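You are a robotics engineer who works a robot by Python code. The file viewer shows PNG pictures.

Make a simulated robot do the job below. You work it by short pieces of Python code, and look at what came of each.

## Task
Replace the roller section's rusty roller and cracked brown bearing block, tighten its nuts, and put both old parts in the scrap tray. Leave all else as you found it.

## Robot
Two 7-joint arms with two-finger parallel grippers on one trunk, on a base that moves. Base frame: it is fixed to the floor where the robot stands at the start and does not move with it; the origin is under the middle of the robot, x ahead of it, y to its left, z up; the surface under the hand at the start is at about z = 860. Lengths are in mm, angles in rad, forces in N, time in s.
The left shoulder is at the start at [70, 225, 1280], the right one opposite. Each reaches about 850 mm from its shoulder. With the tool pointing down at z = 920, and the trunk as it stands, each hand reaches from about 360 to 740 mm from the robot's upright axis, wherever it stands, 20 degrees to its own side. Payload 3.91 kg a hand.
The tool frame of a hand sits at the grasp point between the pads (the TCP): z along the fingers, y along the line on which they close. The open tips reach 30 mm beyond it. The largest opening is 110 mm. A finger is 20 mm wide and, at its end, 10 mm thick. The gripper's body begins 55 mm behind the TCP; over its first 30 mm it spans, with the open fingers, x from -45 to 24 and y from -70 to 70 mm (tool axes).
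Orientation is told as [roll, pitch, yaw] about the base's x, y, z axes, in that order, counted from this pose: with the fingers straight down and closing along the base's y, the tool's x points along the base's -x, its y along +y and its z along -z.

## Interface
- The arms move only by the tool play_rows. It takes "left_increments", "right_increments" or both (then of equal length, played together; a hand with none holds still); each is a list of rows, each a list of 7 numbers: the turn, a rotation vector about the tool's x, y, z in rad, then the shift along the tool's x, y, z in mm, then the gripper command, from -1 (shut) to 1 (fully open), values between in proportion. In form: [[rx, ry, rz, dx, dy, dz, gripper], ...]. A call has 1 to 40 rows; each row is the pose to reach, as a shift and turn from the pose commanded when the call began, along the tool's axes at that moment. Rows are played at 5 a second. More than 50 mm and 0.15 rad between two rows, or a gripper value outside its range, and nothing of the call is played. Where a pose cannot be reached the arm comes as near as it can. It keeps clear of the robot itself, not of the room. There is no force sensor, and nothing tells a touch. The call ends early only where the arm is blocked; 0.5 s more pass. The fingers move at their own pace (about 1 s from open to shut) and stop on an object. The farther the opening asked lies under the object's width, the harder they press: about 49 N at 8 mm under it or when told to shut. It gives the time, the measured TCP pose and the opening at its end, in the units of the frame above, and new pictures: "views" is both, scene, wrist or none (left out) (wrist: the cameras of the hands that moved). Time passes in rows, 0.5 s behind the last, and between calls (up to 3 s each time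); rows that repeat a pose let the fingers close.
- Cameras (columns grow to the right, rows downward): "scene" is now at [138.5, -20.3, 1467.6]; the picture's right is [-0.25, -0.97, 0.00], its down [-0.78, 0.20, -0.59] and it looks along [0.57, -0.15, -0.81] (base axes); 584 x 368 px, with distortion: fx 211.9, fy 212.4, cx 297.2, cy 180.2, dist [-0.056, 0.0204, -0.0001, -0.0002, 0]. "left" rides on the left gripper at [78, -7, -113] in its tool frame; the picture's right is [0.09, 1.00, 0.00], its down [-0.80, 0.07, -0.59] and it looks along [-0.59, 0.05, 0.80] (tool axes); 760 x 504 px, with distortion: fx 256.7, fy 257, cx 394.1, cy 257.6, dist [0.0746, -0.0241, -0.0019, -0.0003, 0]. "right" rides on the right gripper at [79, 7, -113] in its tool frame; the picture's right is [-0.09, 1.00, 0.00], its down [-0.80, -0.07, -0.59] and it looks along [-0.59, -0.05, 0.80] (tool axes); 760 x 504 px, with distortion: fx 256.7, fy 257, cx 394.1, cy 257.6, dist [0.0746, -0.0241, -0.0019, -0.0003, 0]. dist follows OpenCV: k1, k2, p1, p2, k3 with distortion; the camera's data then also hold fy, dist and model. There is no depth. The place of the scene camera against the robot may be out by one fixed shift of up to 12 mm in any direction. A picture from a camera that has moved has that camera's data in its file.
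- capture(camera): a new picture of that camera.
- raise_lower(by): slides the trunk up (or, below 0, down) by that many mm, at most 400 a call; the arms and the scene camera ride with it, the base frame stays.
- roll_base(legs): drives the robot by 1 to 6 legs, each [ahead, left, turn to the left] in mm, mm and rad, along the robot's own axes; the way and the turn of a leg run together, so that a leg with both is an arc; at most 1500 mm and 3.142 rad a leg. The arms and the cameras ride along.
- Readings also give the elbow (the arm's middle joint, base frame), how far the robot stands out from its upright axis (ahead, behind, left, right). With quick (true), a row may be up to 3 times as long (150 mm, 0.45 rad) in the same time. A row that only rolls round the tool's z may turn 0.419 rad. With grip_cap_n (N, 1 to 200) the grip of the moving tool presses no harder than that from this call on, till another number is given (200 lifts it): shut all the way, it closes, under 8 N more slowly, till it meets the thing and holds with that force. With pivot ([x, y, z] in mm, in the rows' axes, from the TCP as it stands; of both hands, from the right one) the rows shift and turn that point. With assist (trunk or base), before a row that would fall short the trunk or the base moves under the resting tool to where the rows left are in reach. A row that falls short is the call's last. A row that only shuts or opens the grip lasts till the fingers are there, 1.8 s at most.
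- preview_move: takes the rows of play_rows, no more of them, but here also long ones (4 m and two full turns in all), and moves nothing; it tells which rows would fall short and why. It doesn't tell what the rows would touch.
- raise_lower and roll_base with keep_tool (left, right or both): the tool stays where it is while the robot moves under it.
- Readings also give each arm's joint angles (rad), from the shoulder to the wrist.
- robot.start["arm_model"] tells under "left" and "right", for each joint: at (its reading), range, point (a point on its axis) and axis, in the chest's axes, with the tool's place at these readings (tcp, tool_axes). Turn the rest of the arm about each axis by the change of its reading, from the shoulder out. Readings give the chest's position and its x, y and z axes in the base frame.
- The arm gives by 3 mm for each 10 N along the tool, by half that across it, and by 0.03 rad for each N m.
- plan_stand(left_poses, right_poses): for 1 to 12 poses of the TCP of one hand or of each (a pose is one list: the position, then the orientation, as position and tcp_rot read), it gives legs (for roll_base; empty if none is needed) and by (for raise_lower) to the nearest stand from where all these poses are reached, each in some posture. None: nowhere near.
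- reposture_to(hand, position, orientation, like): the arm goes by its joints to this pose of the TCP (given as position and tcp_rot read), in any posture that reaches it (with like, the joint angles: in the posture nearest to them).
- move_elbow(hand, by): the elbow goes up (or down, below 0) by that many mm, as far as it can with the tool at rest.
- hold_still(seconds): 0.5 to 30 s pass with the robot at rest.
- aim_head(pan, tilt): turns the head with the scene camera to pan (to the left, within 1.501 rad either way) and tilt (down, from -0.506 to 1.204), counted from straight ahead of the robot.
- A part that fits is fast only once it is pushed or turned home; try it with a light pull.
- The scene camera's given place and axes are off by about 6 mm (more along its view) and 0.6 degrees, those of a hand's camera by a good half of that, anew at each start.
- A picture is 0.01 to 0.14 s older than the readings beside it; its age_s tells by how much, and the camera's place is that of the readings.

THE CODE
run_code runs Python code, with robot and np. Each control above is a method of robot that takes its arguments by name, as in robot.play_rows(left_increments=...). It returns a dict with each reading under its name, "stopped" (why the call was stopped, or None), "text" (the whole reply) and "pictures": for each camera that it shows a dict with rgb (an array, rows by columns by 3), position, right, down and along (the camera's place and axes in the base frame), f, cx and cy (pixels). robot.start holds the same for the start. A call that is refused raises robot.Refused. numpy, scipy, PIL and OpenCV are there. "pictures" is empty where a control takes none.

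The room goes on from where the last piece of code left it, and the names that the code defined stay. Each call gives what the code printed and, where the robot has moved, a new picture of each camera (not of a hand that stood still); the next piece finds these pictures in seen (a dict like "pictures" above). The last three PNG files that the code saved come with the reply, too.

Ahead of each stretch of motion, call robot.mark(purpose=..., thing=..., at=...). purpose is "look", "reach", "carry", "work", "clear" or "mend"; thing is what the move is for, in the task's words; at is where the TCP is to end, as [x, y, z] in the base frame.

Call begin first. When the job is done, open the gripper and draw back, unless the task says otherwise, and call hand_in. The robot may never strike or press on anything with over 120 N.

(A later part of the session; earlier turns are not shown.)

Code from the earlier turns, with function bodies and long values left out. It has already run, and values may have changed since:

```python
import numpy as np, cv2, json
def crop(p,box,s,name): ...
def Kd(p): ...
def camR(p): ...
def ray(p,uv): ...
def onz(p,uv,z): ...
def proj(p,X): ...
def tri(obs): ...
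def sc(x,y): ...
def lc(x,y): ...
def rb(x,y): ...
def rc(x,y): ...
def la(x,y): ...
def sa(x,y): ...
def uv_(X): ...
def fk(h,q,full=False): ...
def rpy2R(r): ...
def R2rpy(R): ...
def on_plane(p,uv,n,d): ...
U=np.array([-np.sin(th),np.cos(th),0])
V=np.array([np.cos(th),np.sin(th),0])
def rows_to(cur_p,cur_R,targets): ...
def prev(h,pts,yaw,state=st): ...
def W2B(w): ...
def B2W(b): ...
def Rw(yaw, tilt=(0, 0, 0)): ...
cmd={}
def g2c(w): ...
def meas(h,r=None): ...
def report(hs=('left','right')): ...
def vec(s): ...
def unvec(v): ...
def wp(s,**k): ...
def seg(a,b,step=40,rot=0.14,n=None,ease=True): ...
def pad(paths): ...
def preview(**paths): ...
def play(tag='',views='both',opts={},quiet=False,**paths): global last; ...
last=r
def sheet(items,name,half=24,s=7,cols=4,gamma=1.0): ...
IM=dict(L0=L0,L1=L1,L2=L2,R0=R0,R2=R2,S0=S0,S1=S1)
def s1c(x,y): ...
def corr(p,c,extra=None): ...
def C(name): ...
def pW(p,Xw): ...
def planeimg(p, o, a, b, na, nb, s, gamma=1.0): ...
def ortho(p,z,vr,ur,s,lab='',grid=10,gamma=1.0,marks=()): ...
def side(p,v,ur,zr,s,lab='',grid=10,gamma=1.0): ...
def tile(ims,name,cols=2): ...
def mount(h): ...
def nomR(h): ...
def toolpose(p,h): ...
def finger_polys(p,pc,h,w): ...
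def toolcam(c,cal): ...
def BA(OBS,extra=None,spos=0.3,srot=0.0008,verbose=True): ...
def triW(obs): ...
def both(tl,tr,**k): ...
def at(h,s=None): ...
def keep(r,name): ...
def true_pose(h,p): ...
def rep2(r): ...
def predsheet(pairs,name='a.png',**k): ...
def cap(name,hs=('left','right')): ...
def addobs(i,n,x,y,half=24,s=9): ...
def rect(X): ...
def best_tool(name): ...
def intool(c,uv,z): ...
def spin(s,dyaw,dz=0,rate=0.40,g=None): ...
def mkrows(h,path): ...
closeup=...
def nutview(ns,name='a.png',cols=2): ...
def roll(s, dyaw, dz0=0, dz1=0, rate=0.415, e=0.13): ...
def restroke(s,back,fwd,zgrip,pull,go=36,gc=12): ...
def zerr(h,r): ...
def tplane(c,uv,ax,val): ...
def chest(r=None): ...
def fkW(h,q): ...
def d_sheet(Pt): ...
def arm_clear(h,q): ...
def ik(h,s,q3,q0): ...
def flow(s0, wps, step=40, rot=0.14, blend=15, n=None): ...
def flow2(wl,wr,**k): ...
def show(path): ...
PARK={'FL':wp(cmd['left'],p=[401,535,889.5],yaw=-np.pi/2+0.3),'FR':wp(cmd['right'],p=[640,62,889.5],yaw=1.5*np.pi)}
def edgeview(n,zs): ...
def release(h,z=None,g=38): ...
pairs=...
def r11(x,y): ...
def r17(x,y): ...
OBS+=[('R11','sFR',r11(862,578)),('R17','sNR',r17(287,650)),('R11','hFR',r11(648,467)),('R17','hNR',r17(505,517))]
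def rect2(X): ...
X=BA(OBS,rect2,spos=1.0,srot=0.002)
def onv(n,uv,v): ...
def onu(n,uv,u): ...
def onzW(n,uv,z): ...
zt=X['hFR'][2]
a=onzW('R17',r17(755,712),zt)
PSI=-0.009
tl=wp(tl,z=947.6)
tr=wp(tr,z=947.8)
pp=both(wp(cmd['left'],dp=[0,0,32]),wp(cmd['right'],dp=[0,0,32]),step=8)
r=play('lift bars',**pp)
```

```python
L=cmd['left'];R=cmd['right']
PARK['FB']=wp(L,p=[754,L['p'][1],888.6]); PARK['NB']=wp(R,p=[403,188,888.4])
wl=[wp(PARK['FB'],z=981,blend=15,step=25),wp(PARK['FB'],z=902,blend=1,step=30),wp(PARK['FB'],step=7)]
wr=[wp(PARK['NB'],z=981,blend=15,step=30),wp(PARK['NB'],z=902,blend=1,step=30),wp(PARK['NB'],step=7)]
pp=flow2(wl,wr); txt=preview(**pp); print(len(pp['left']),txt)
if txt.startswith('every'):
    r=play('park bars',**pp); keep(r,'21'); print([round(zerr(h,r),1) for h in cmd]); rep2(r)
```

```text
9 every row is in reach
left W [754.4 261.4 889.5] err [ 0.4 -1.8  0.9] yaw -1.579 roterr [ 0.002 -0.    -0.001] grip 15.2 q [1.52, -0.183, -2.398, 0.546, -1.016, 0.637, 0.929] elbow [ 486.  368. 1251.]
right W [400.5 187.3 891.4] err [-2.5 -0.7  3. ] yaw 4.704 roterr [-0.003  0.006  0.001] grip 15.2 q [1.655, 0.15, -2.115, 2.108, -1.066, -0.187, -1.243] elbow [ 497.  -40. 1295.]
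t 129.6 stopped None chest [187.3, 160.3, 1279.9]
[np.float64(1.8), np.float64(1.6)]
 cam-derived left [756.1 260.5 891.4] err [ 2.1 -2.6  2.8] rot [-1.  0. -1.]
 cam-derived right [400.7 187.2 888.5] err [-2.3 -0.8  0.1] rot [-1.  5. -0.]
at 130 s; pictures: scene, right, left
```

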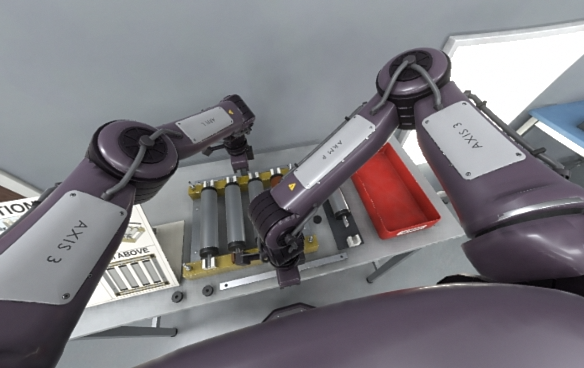

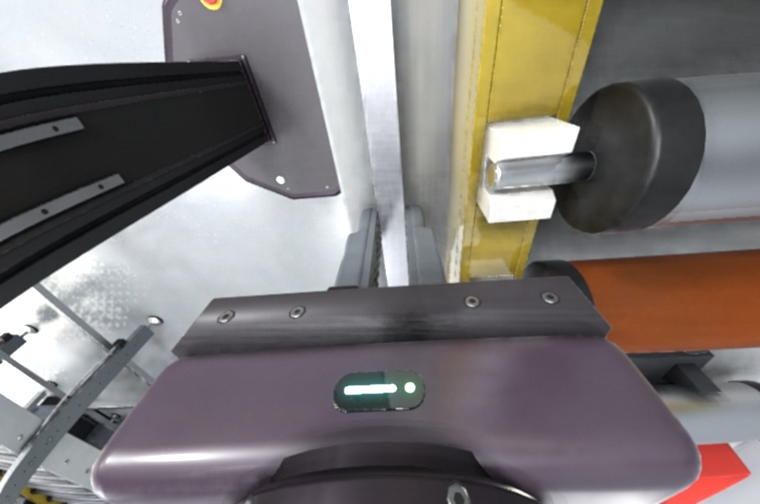

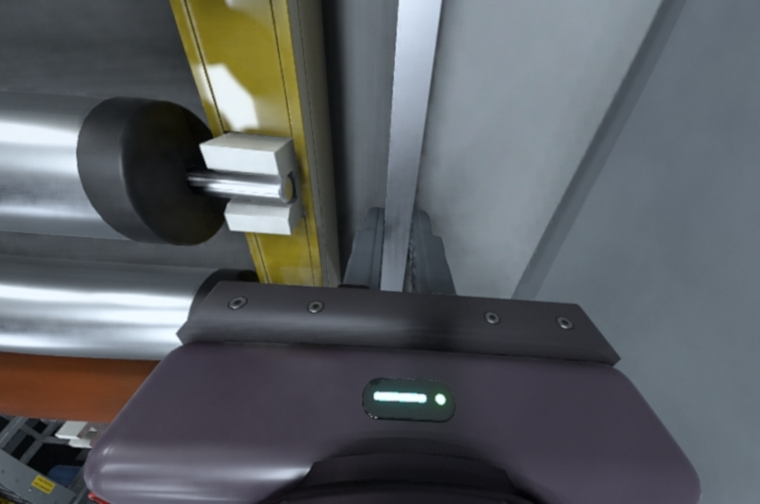

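```python
crop(IM['L21'],(150,90,340,260),7,'a.png')
tile([ortho(C('L21'),916,(672,722),(270,330),10,'L21',gamma=1),ortho(C('R21'),916,(430,480),(200,260),10,'R21',gamma=2)],'b.png')
crop(IM['R21'],(450,90,640,260),7,'c.png')
```

```text
at 130 s; pictures: a.png, b.png, c.png
```

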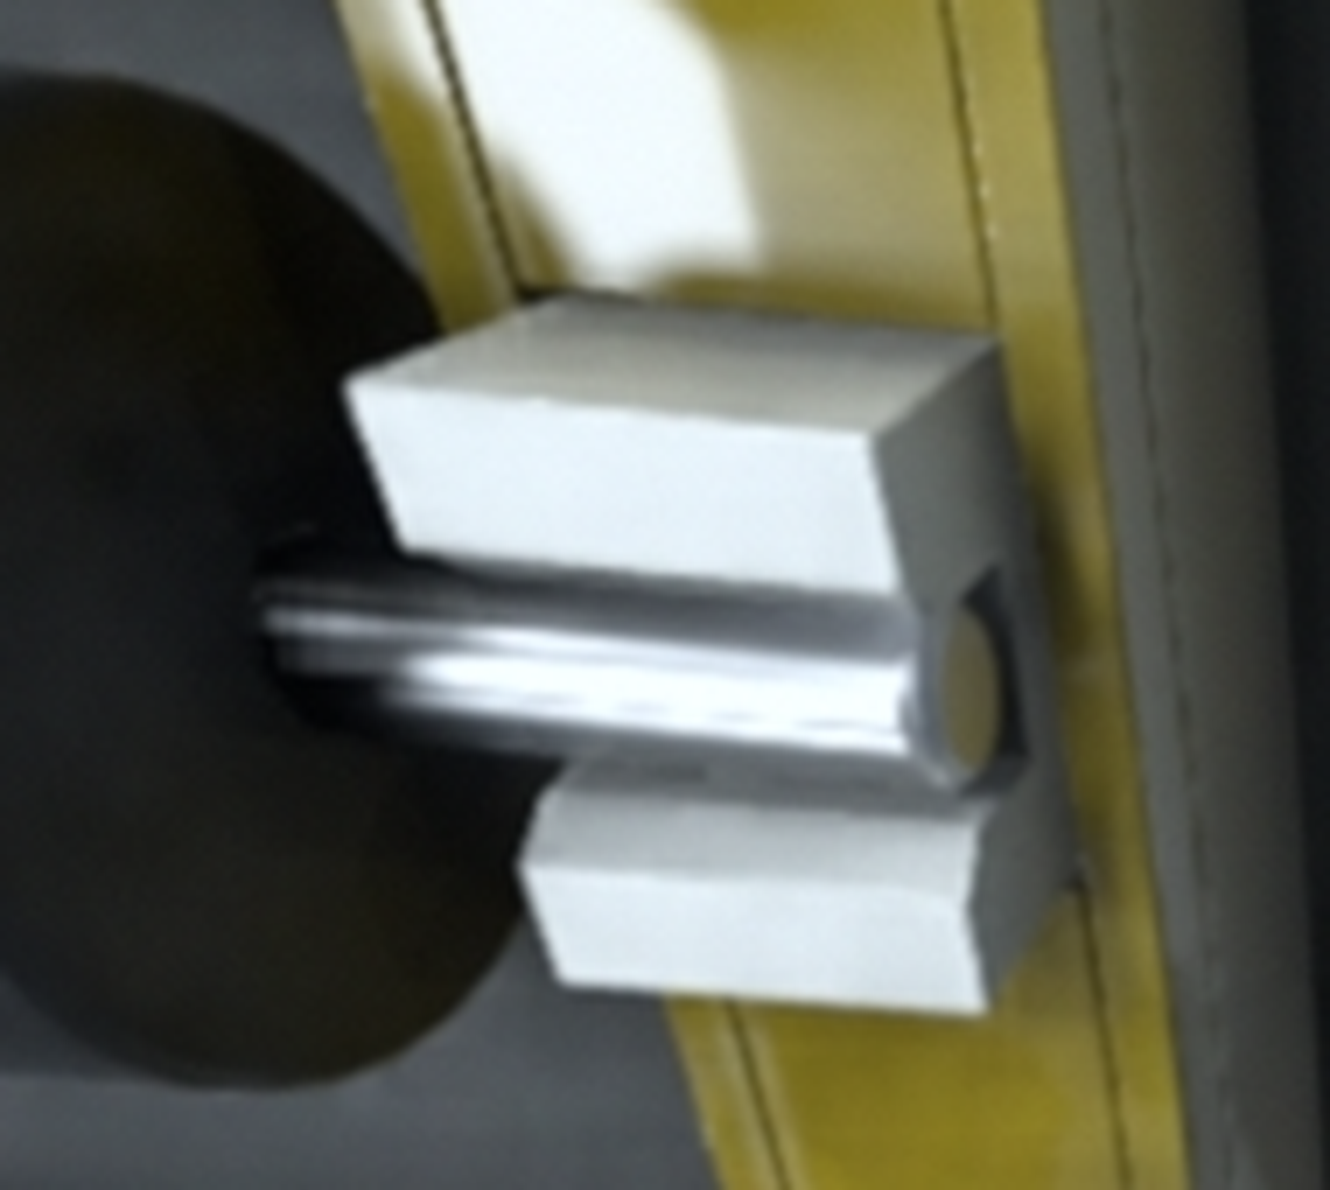

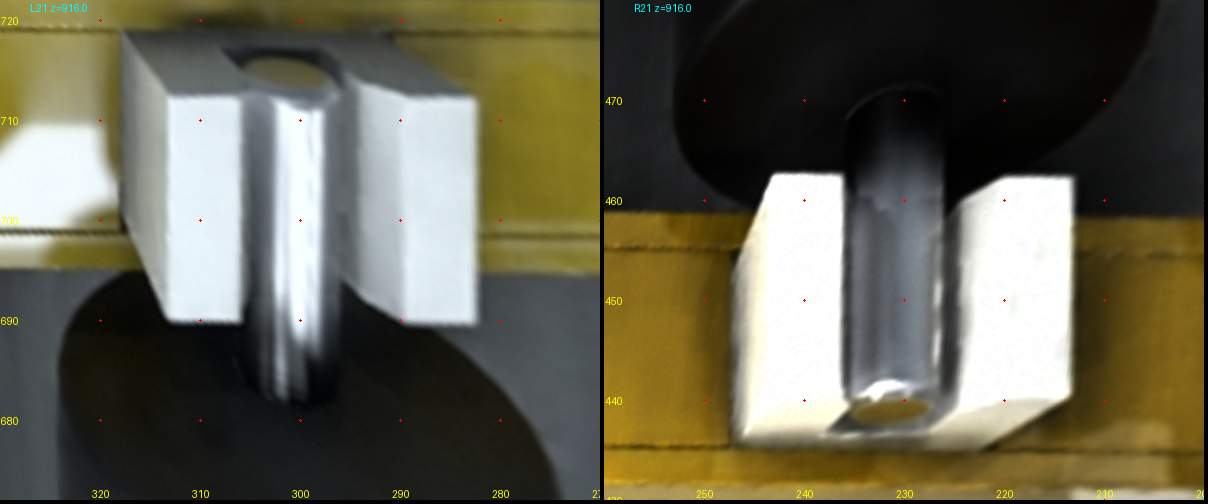

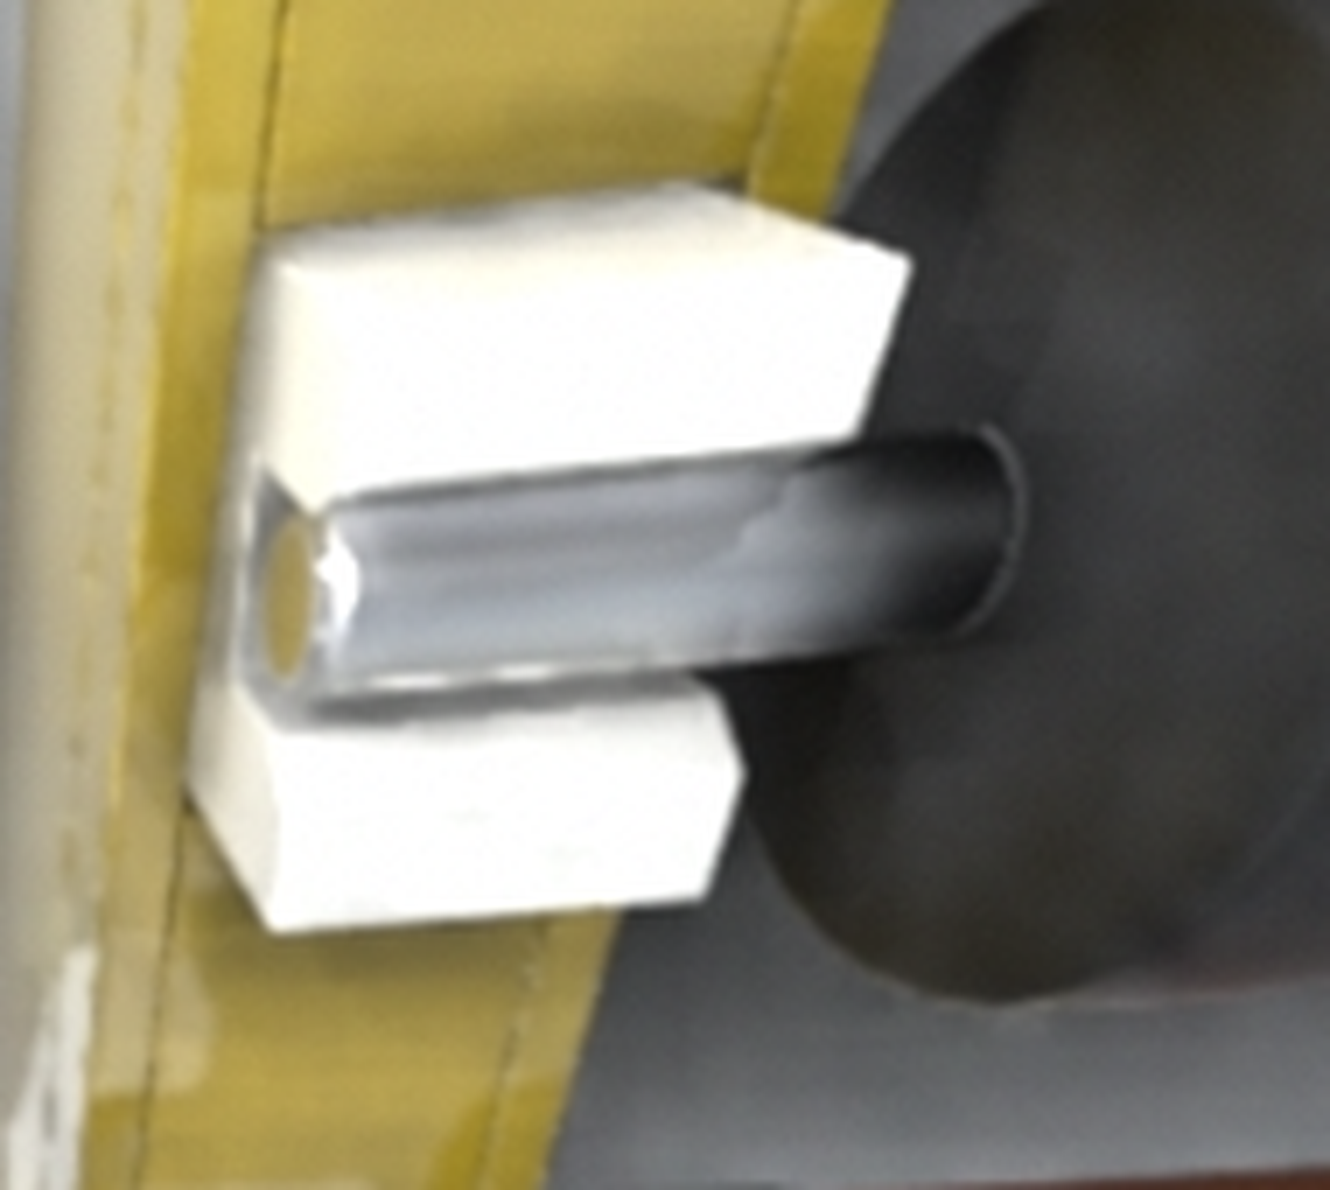

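```python
CEN=sum(X[k][:2] for k in ('FL','FR','NL','NR'))/4; print(CEN)
eu=np.array([-np.sin(PSI),np.cos(PSI)]); ev=np.array([np.cos(PSI),np.sin(PSI)])
ROLL={i+1:CEN+eu*d for i,d in enumerate((103.5,34.5,-34.5,-103.5))}; print(ROLL)
pl=release('left',g=27); pr=release('right',g=27)
tl=wp(pl[-1],p=[*(ROLL[2]+[0.5,1]),985],yaw=-np.pi+PSI,g=54); tr=wp(pr[-1],p=[*(ROLL[4]+[1.5,0.3]),985],yaw=np.pi+PSI,g=54)
wl=[wp(pl[-1],z=990,step=30,blend=15),wp(tl,p=[640,325,1000],yaw=-2.5,g=48,blend=50),tl]
wr=[wp(pr[-1],z=990,step=30,blend=15),wp(tr,p=[500,150,1000],yaw=3.75,g=48,blend=50),tr]
n=max(len(flow(pl[-1],wl)),len(flow(pr[-1],wr)))
pl+=flow(pl[-1],wl,n=n); pr+=flow(pr[-1],wr,n=n)
for a,b in zip(pl,pr): print(a['p'].round(0),round(a['yaw'],2),b['p'].round(0),round(b['yaw'],2))
print(preview(left=pl+[wp(tl,z=926)],right=pr+[wp(tr,z=926)]))
```

```text
[577.47093797 264.61780147]
{1: array([578.40242539, 368.11360975]), 2: array([577.78143378, 299.11640423]), 3: array([577.16044216, 230.11919871]), 4: array([576.53945054, 161.12199319])}
[754. 263. 889.] -1.58 [403. 188. 888.] 4.7
[754. 263. 903.] -1.58 [403. 188. 903.] 4.7
[754. 263. 932.] -1.58 [403. 188. 931.] 4.7
[754. 263. 960.] -1.58 [403. 188. 960.] 4.7
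[750. 266. 988.] -1.61 [407. 186. 987.] 4.67
[733. 275. 992.] -1.75 [420. 181. 992.] 4.53
[716. 283. 993.] -1.88 [434. 176. 993.] 4.4
[700. 292. 995.] -2.02 [448. 171. 995.] 4.27
[683. 301. 996.] -2.15 [461. 165. 996.] 4.13
[667. 309. 997.] -2.28 [475. 161. 997.] 4.0
[652. 314. 997.] -2.42 [489. 157. 997.] 3.87
[637. 317. 997.] -2.55 [504. 155. 997.] 3.73
[623. 316. 995.] -2.68 [520. 154. 995.] 3.6
[610. 313. 993.] -2.82 [536. 155. 993.] 3.47
[597. 308. 990.] -2.95 [553. 158. 990.] 3.33
[585. 303. 987.] -3.08 [570. 160. 987.] 3.2
[578. 300. 985.] -3.15 [578. 161. 985.] 3.13
every row is in reach
at 130 s; pictures: scene
```

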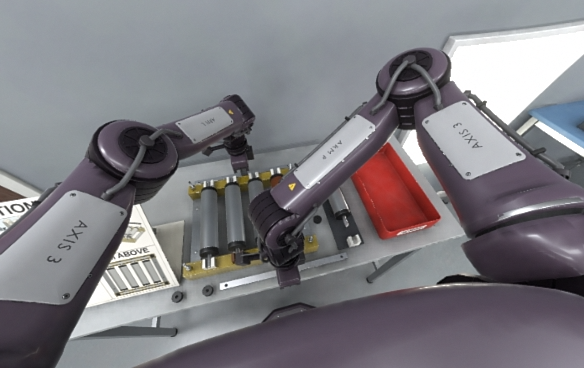

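```python
for q3 in (-1.9,-2.2):
    ql,e1=ik('left',wp(tl,z=926),q3,np.array([1.8,.2,-2.1,1.6,-1.1,.2,-.4])); qr,e2=ik('right',wp(tr,z=926),q3,np.array([1.8,.2,-2.1,1.6,-1.1,.2,0]))
    a=fkW('left',ql)[2]; b=fkW('right',qr)[2]; print(ql.round(2),qr.round(2)); print(a[3:6].round(0),b[3:6].round(0),np.linalg.norm(a[4]-b[4]).round(0))
crop(seen['scene'],(230,170,360,300),7,'a.png')
```

```text
[ 1.6   0.45 -1.9   1.7  -1.25 -0.02 -0.34] [ 1.6   0.33 -1.9   1.64 -1.25  0.   -0.25]
[[ 475.  551. 1280.]
 [ 580.  301. 1191.]
 [ 578.  300. 1116.]] [[ 488.  -94. 1281.]
 [ 578.  162. 1191.]
 [ 578.  162. 1116.]] 139.0
[ 1.82  0.35 -2.2   1.75 -1.    0.14 -0.22] [ 1.83  0.23 -2.2   1.69 -0.98  0.18 -0.12]
[[ 478.  524. 1340.]
 [ 568.  298. 1190.]
 [ 578.  300. 1116.]] [[ 488.  -65. 1343.]
 [ 565.  163. 1190.]
 [ 578.  162. 1116.]] 135.0
at 130 s; pictures: a.png
```

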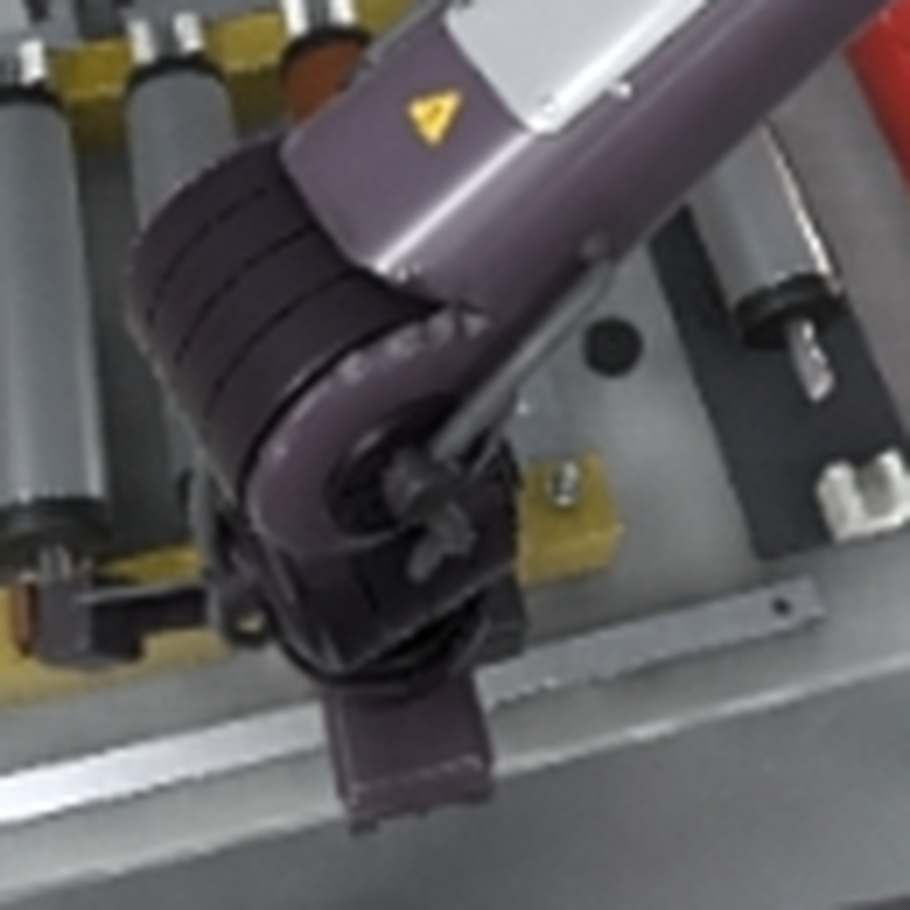

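```python
robot.mark(purpose='reach',thing='rusty roller, and the roller over the cracked block',at=at('right',tr))
r=play('hover rollers',left=pl,right=pr); keep(r,'22'); rep2(r)
tile([ortho(C('L22'),912,(430,700),(200,400),3,'L22',grid=20,marks=[[tuple(ROLL[2]+ev*a+eu*b) for a,b in ((-103,-22),(103,-22),(103,22),(-103,22),(-103,-22))]]),ortho(C('R22'),912,(430,700),(60,260),3,'R22',grid=20,marks=[[tuple(ROLL[4]+ev*a+eu*b) for a,b in ((-103,-22),(103,-22),(103,22),(-103,22),(-103,-22))]])],'a.png')
```

```text
left W [578.1 298.9 985.8] err [-0.2 -1.3  0.8] yaw -3.151 roterr [-0.003  0.004 -0.002] grip 53.8 q [2.007, 0.363, -2.21, 1.845, -1.009, 0.269, -0.157] elbow [ 461.  527. 1391.]
right W [578.1 163.1 984.4] err [ 0.1  1.7 -0.6] yaw 3.133 roterr [-0.002  0.002 -0.004] grip 54.3 q [1.801, 0.33, -1.944, 1.738, -1.244, 0.162, -0.162] elbow [ 478.  -94. 1341.]
t 134.3 stopped None chest [188.9, 159.9, 1279.7]
 cam-derived left [578.7 299.4 986.4] err [ 0.5 -0.7  1.4] rot [-2.  5. -6.]
 cam-derived right [578.3 162.7 983.6] err [ 0.2  1.3 -1.4] rot [-2.  1. -1.]
at 134 s; pictures: scene, right, left, a.png
```

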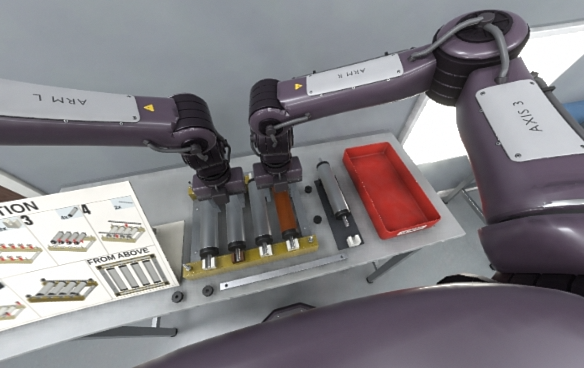

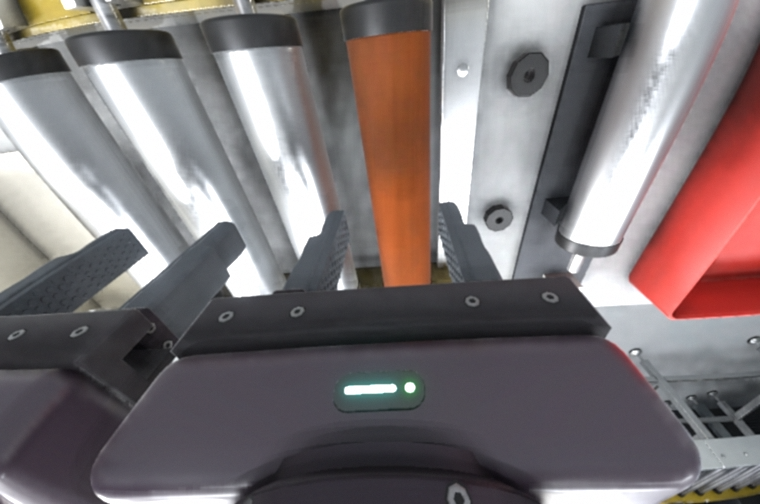

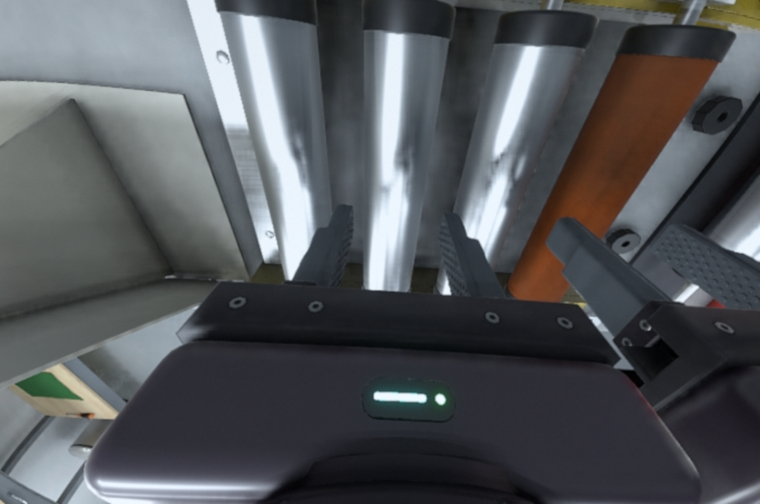

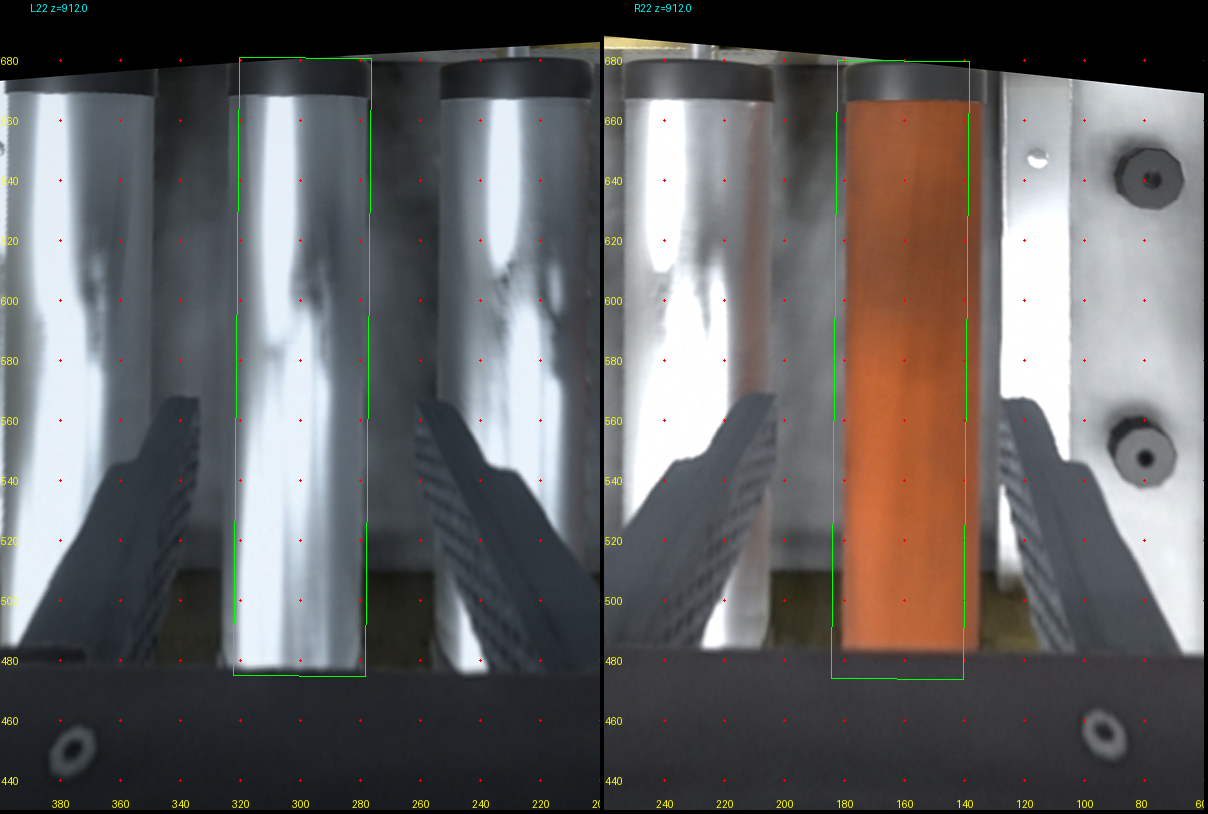

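```python
ROLL={i+1:CEN+eu*d for i,d in enumerate((107.7,35.9,-35.9,-107.7))}; print(ROLL)
tl=wp(cmd['left'],dp=[-0.3,1.1,0],g=57); tl=wp(tl,z=926.5)
tr=wp(cmd['right'],dp=[-1.3,-5.2,0],g=57); tr=wp(tr,z=926.5)
pp=flow2([wp(tl,z=970,blend=5),tl],[wp(tr,z=970,blend=5),tr],step=16)
for h in pp: pp[h]+=[wp(pp[h][-1],g=30)]
r=play('grip rollers',**pp); keep(r,'23'); rep2(r)
ROLL_SEAT={h:dict(cmd[h]) for h in cmd}
```

```text
{1: array([578.44022488, 372.31343965]), 2: array([577.79403361, 300.51634753]), 3: array([577.14784233, 228.71925541]), 4: array([576.50165105, 156.92216329])}
left W [575.4 300.7 926.8] err [-2.6 -0.5  0.3] yaw -3.151 roterr [-0.003  0.    -0.003] grip 46.6 q [1.874, 0.335, -2.26, 1.789, -0.939, 0.157, -0.18] elbow [ 474.  520. 1353.]
right W [575.  155.3 927.4] err [-1.7 -0.9  0.9] yaw 3.133 roterr [-0.004  0.004 -0.   ] grip 46.3 q [1.693, 0.325, -2.009, 1.698, -1.162, 0.065, -0.197] elbow [ 482.  -93. 1306.]
t 136.7 stopped None chest [188.9, 160.2, 1279.7]
 cam-derived left [577.1 301.5 927. ] err [-0.9  0.3  0.5] rot [-2. -3. -4.]
 cam-derived right [573.9 156.5 926.1] err [-2.8  0.2 -0.4] rot [-4.  4.  0.]
at 137 s; pictures: scene, right, left
```

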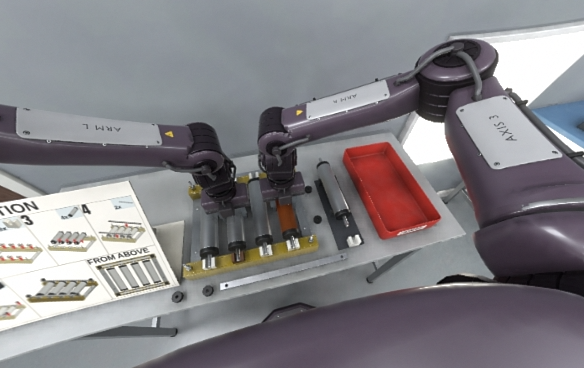

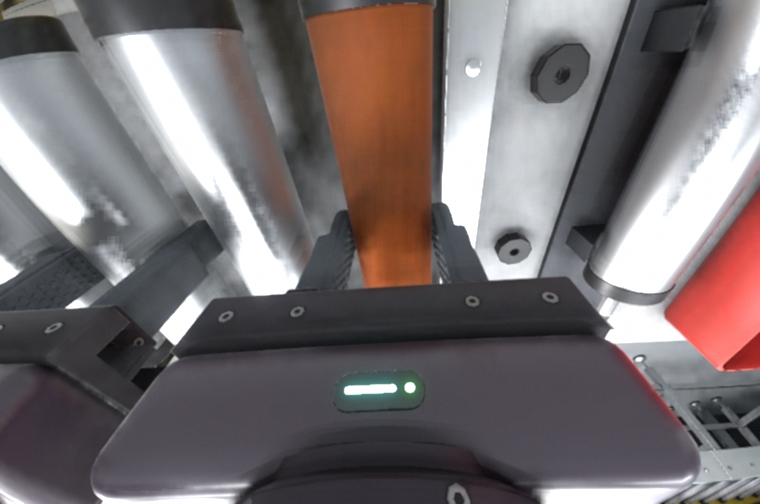

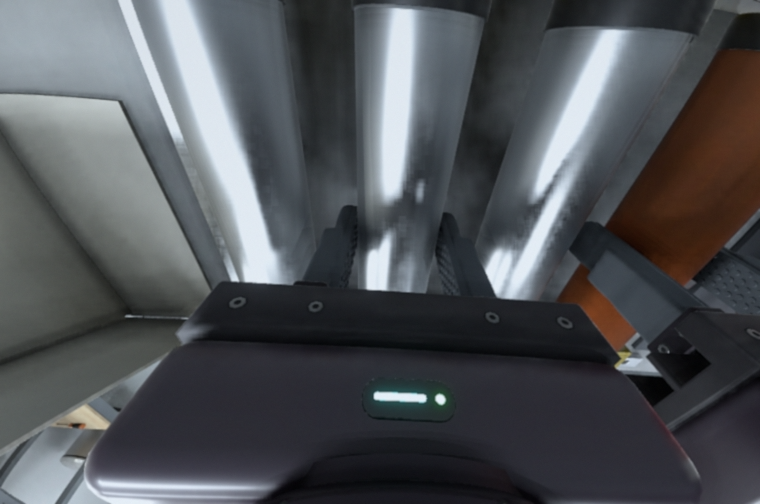

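```python
L=cmd['left'];R=cmd['right']
HOLD=wp(L,p=[702,374,1010])
wl=[wp(L,z=945,step=10,blend=1),wp(L,z=1008,blend=12,step=25),HOLD]
wr=[wp(R,z=945,step=10,blend=1),wp(R,z=1008,blend=12,step=25),wp(R,p=[587,-212,1000],blend=30),wp(R,p=[587,-212,950])]
pr=flow(R,wr); pl=flow(L,wl,n=len(pr)-5)
txt=preview(left=pl,right=pr); print(len(pr),txt)
q=np.array(last['left_joint angles'])
for s in pl[::2]:
    q,e=ik('left',s,-2.1,q); print(round(arm_clear('left',q)),end=' ')
if txt.startswith('every'):
    robot.mark(purpose='carry',thing='rusty roller',at=at('right',wp(R,p=[587,-212,901])))
    r=play('rollers out',left=pl,right=pr); keep(r,'24'); rep2(r)
```

```text
16 every row is in reach
138 152 159 146 141 155 left W [ 702.4  371.8 1007.3] err [ 0.4 -2.2 -2.7] yaw -3.151 roterr [-0.003  0.002 -0.003] grip 46.6 q [1.936, 0.37, -2.229, 1.353, -1.122, 0.438, -0.614] elbow [ 467.  530. 1371.]
right W [ 584.4 -210.   951.8] err [-2.6  2.   1.8] yaw 3.133 roterr [-0.006  0.004 -0.   ] grip 46.3 q [1.934, 1.182, -2.251, 1.646, -1.223, 0.106, -1.121] elbow [ 319. -286. 1315.]
t 141.1 stopped None chest [188.0, 158.3, 1280.2]
 cam-derived left [ 703.2  372.1 1007.5] err [ 1.2 -1.9 -2.5] rot [-3.  0. -4.]
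 cam-derived right [ 584.9 -210.6  950.8] err [-2.1  1.4  0.8] rot [-3.  5. -1.]
at 141 s; pictures: scene, right, left
```

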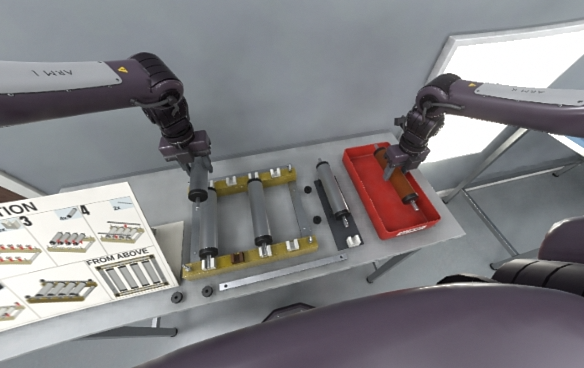

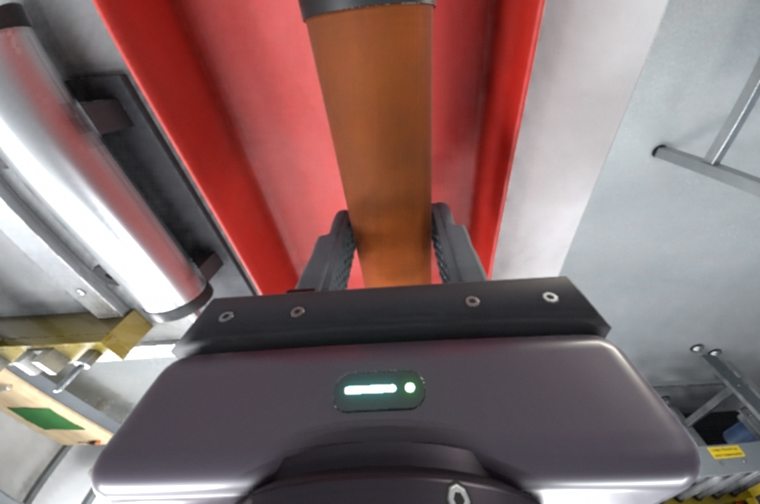

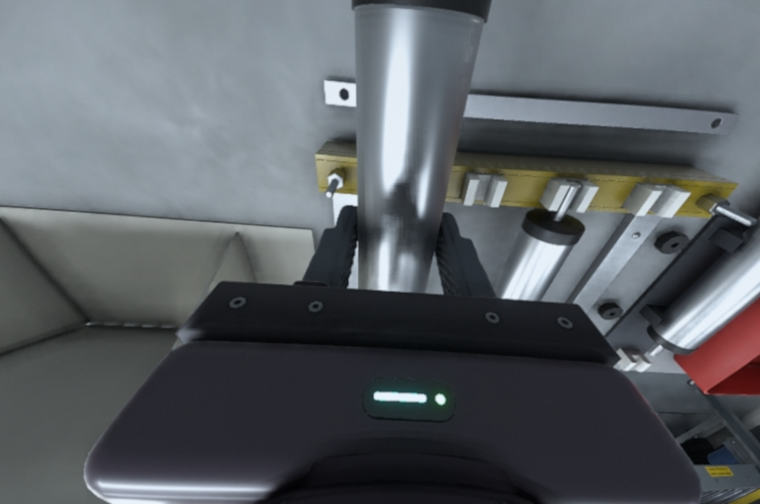

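```python
R=cmd['right']
pr=flow(R,[wp(R,p=[585,-214,910],blend=1,step=20),wp(R,p=[585,-214,899.3],step=7)])
r=play('rusty down',right=pr,views='wrist'); print(zerr('right',r))
BLK=CEN+eu*35.9-ev*124.7; print(BLK)
R=cmd['right']; pr=[wp(R,g=68)]
tr=wp(R,p=[BLK[0]+1.5,BLK[1]+0.5,975],g=46)
pr+=flow(pr[-1],[wp(pr[-1],z=1000,step=35,blend=25),wp(tr,p=[470,200,1005],g=50,blend=50),tr],step=45)
txt=preview(right=pr); print(len(pr),txt)
if txt.startswith('every') and not r['stopped']:
    robot.mark(purpose='reach',thing='cracked brown bearing block',at=at('right',tr))
    r=play('hover brown',right=pr); keep(r,'25'); rep2(r)
    def rectm(c,a,b): return [tuple(np.array(c)+ev*x*a+eu*y*b) for x,y in ((-1,-1),(1,-1),(1,1),(-1,1),(-1,-1))]
    tile([ortho(C('R25'),915,(425,485),(205,395),8,'R25',marks=[rectm(BLK+eu*k*71.8,11,15) for k in (-1,0,1)])],'a.png')
```

```text
right W [ 585.5 -214.1  904.2] err [ 0.5 -0.1  4.9] yaw 3.133 roterr [-0.005  0.004 -0.003] grip 46.3 q [1.717, 1.162, -2.14, 1.564, -1.14, 0.054, -1.159] elbow [ 331. -282. 1289.]
t 142.3 stopped None chest [187.4, 158.7, 1280.3]
4.694163036576128
[453.09908392 301.63863238]
17 every row is in reach
right W [452.4 304.  978.8] err [-2.2  1.9  3.8] yaw 3.133 roterr [-0.001  0.007  0.006] grip 46.3 q [1.787, -0.098, -1.855, 1.789, -1.227, 0.147, 0.316] elbow [ 488.   33. 1334.]
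t 147.6 stopped None chest [188.7, 161.9, 1277.5]
 cam-derived right [452.4 304.  977.6] err [-2.2  1.9  2.6] rot [-1.  6.  6.]
at 148 s; pictures: scene, right, a.png
```

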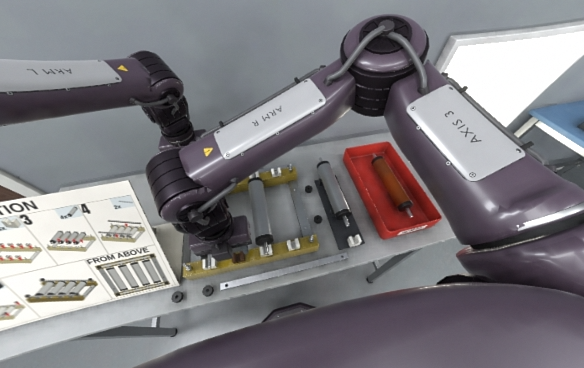

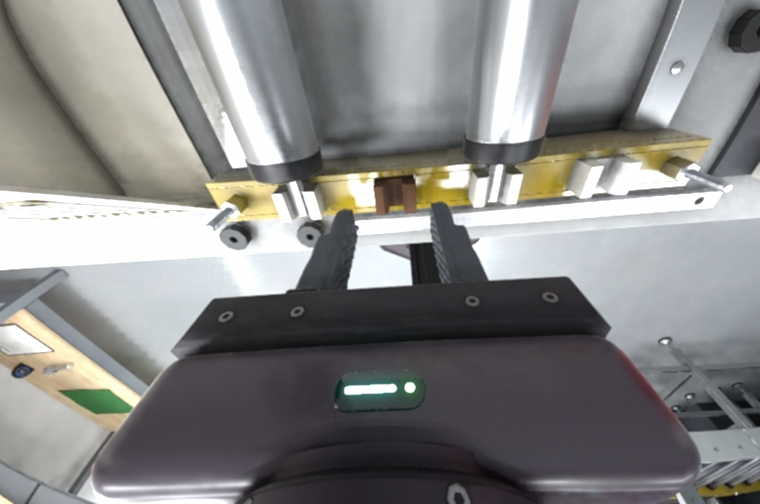

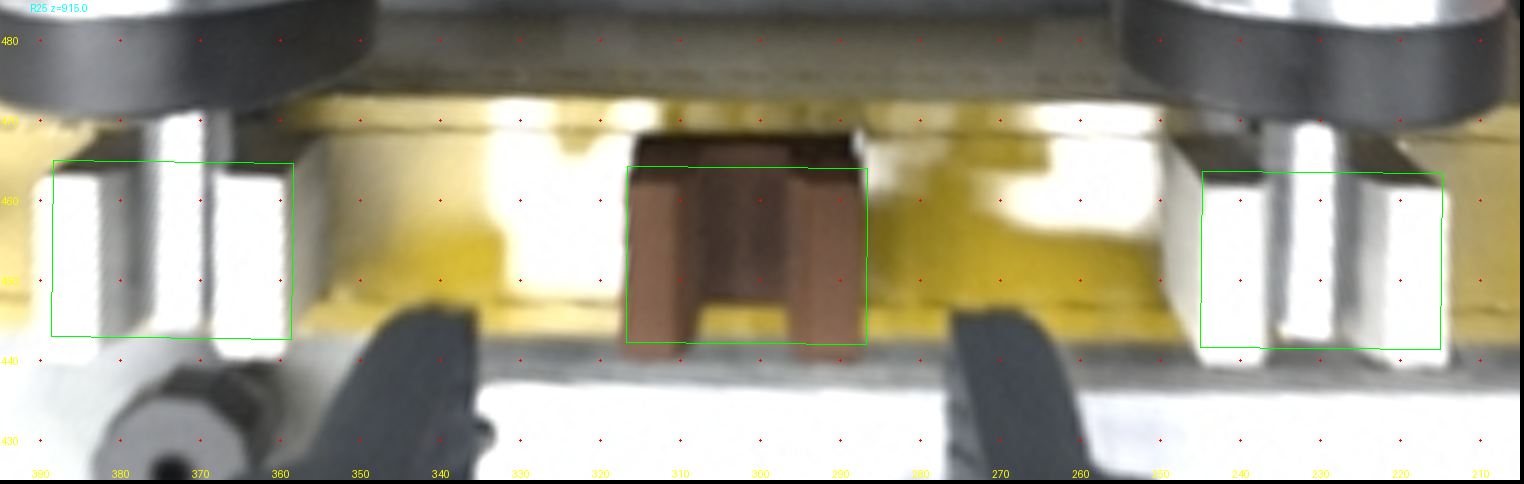

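```python
R=cmd['right']; tr=wp(R,dp=[-0.2,-1.8,0],g=42); tr=wp(tr,z=933.3)
pr=seg(R,tr,step=14); pr+=[wp(pr[-1],g=18)]
r=play('grip brown',right=pr); keep(r,'26'); rep2(r)
BLK_SEAT=dict(cmd['right'])
closeup(['R26'],box=(250,130,550,290),s=5)
```

```text
right W [452.9 301.2 935.8] err [-1.5  0.9  2.5] yaw 3.133 roterr [0.002 0.001 0.005] grip 29.0 q [1.709, -0.113, -1.939, 1.751, -1.166, 0.063, 0.288] elbow [ 492.   37. 1314.]
t 149.9 stopped None chest [189.2, 161.2, 1278.3]
 cam-derived right [451.8 300.7 933.7] err [-2.6  0.3  0.4] rot [3. 0. 6.]
at 150 s; pictures: scene, right, a.png
```

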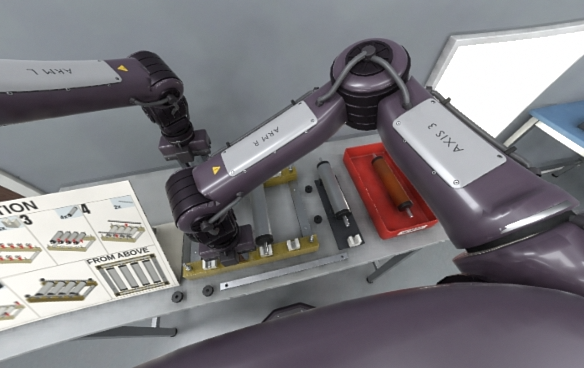

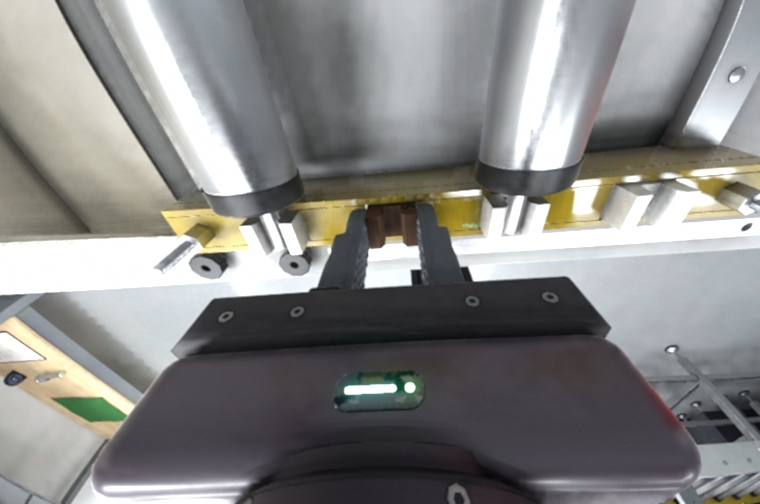

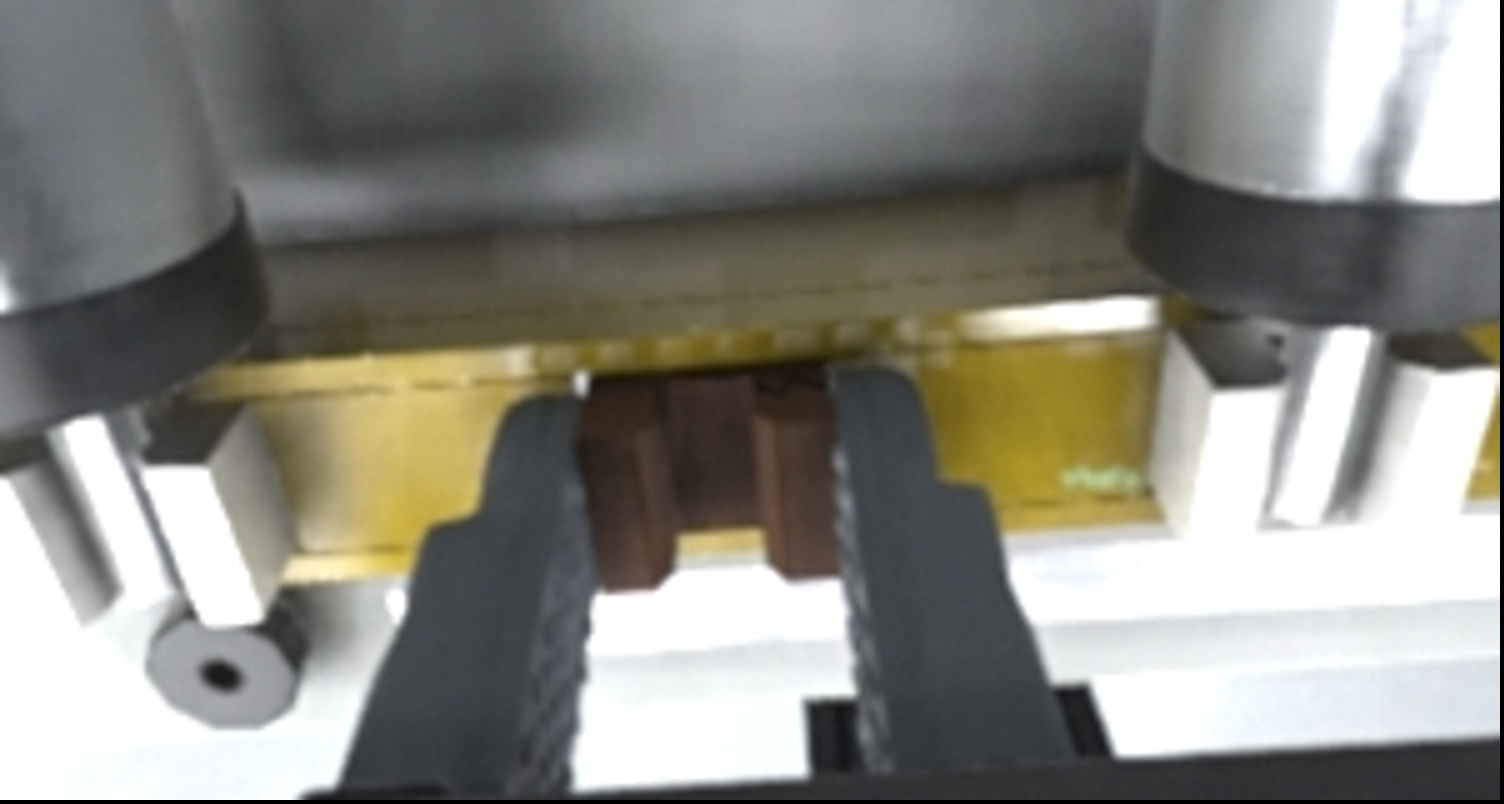

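```python
R=cmd['right']; pr=seg(R,wp(R,dp=[0,0,30]),step=7)
robot.mark(purpose='carry',thing='cracked brown bearing block',at=at('right',wp(R,p=[490,-145,912])))
r=play('lift brown',right=pr); keep(r,'27'); rep2(r)
closeup(['R27'],box=(300,140,500,270),s=7,g=.7)
```

```text
right W [452.6 299.6 964.2] err [-1.8 -0.8  0.9] yaw 3.133 roterr [-0.003  0.003  0.004] grip 29.0 q [1.756, -0.094, -1.881, 1.784, -1.215, 0.112, 0.305] elbow [ 489.   34. 1327.]
t 151.3 stopped None chest [189.1, 160.7, 1278.3]
 cam-derived right [451.9 300.5 961.8] err [-2.5  0.1 -1.5] rot [-4.  3.  5.]
at 151 s; pictures: scene, right, a.png
```

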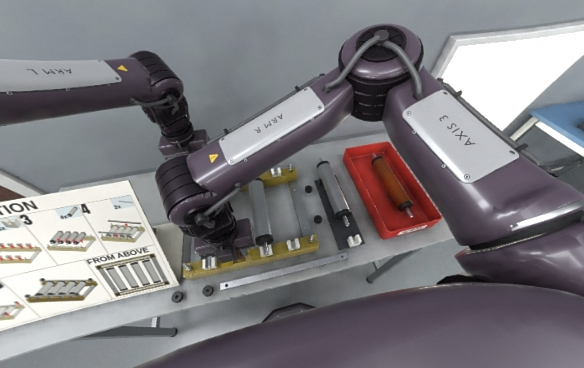

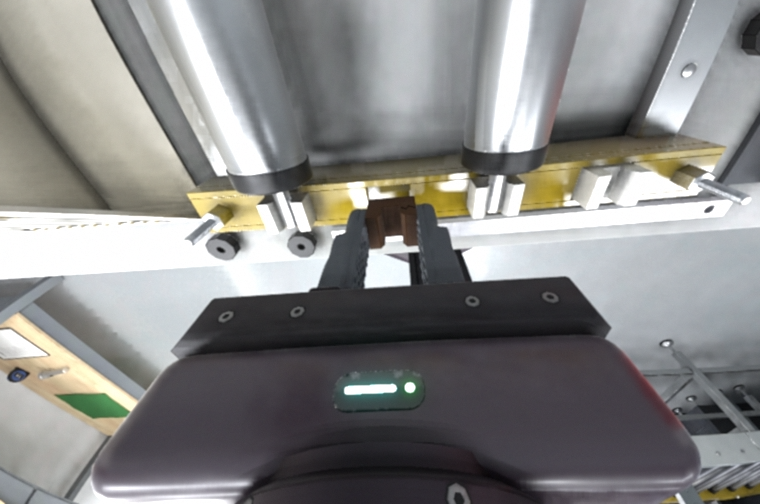

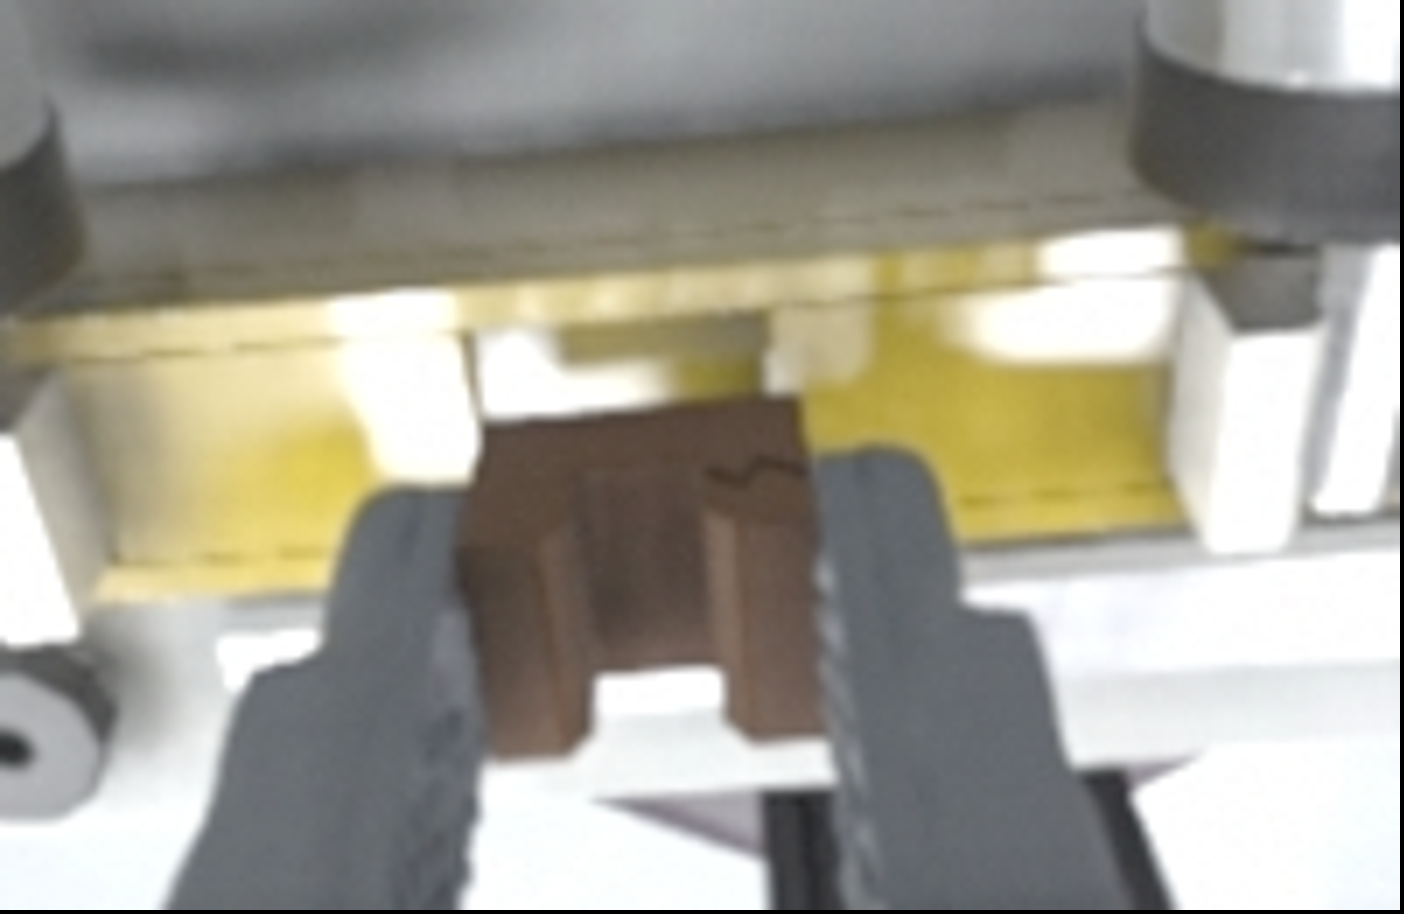

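```python
def c27(x,y): return (300+x/7-.43,140+y/7-.43)
for z in (16,17,18):
    a=[intool('R',c27(*q),z).round(1) for q in ((460,545),(818,515),(487,757),(830,737))]; print(z,a)
    xf=(a[0][0]+a[1][0])/2; print('   bottom',[tplane('R',c27(*q),0,xf) for q in ((483,424),(800,394))])
tile([ortho(C('R12'),888,(405,460),(-50,20),8,'R12',gamma=1.5),ortho(C('R0'),888,(405,460),(-50,20),8,'R0',gamma=2),ortho(C('L1'),888,(405,460),(-50,20),8,'L1'),ortho(C('R5'),888,(405,460),(-50,20),8,'R5',gamma=2)],'a.png')
```

```text
16 [array([ 10.4, -14.3,  16. ]), array([10.6, 14.6, 16. ]), array([-10.3, -15.2,  16. ]), array([-10.8,  14.9,  16. ])]
   bottom [array([ 10.5, -14.3,  39.2]), array([10.5, 14.6, 40. ])]
17 [array([  9.9, -14.5,  17. ]), array([10.1, 14.7, 17. ]), array([-10.9, -15.4,  17. ]), array([-11.5,  15. ,  17. ])]
   bottom [array([ 10. , -14.4,  40.3]), array([10. , 14.7, 41.2])]
18 [array([  9.4, -14.7,  18. ]), array([ 9.6, 14.7, 18. ]), array([-11.6, -15.5,  18. ]), array([-12.1,  15. ,  18. ])]
   bottom [array([  9.5, -14.6,  41.5]), array([ 9.5, 14.7, 42.3])]
at 151 s; pictures: a.png
```

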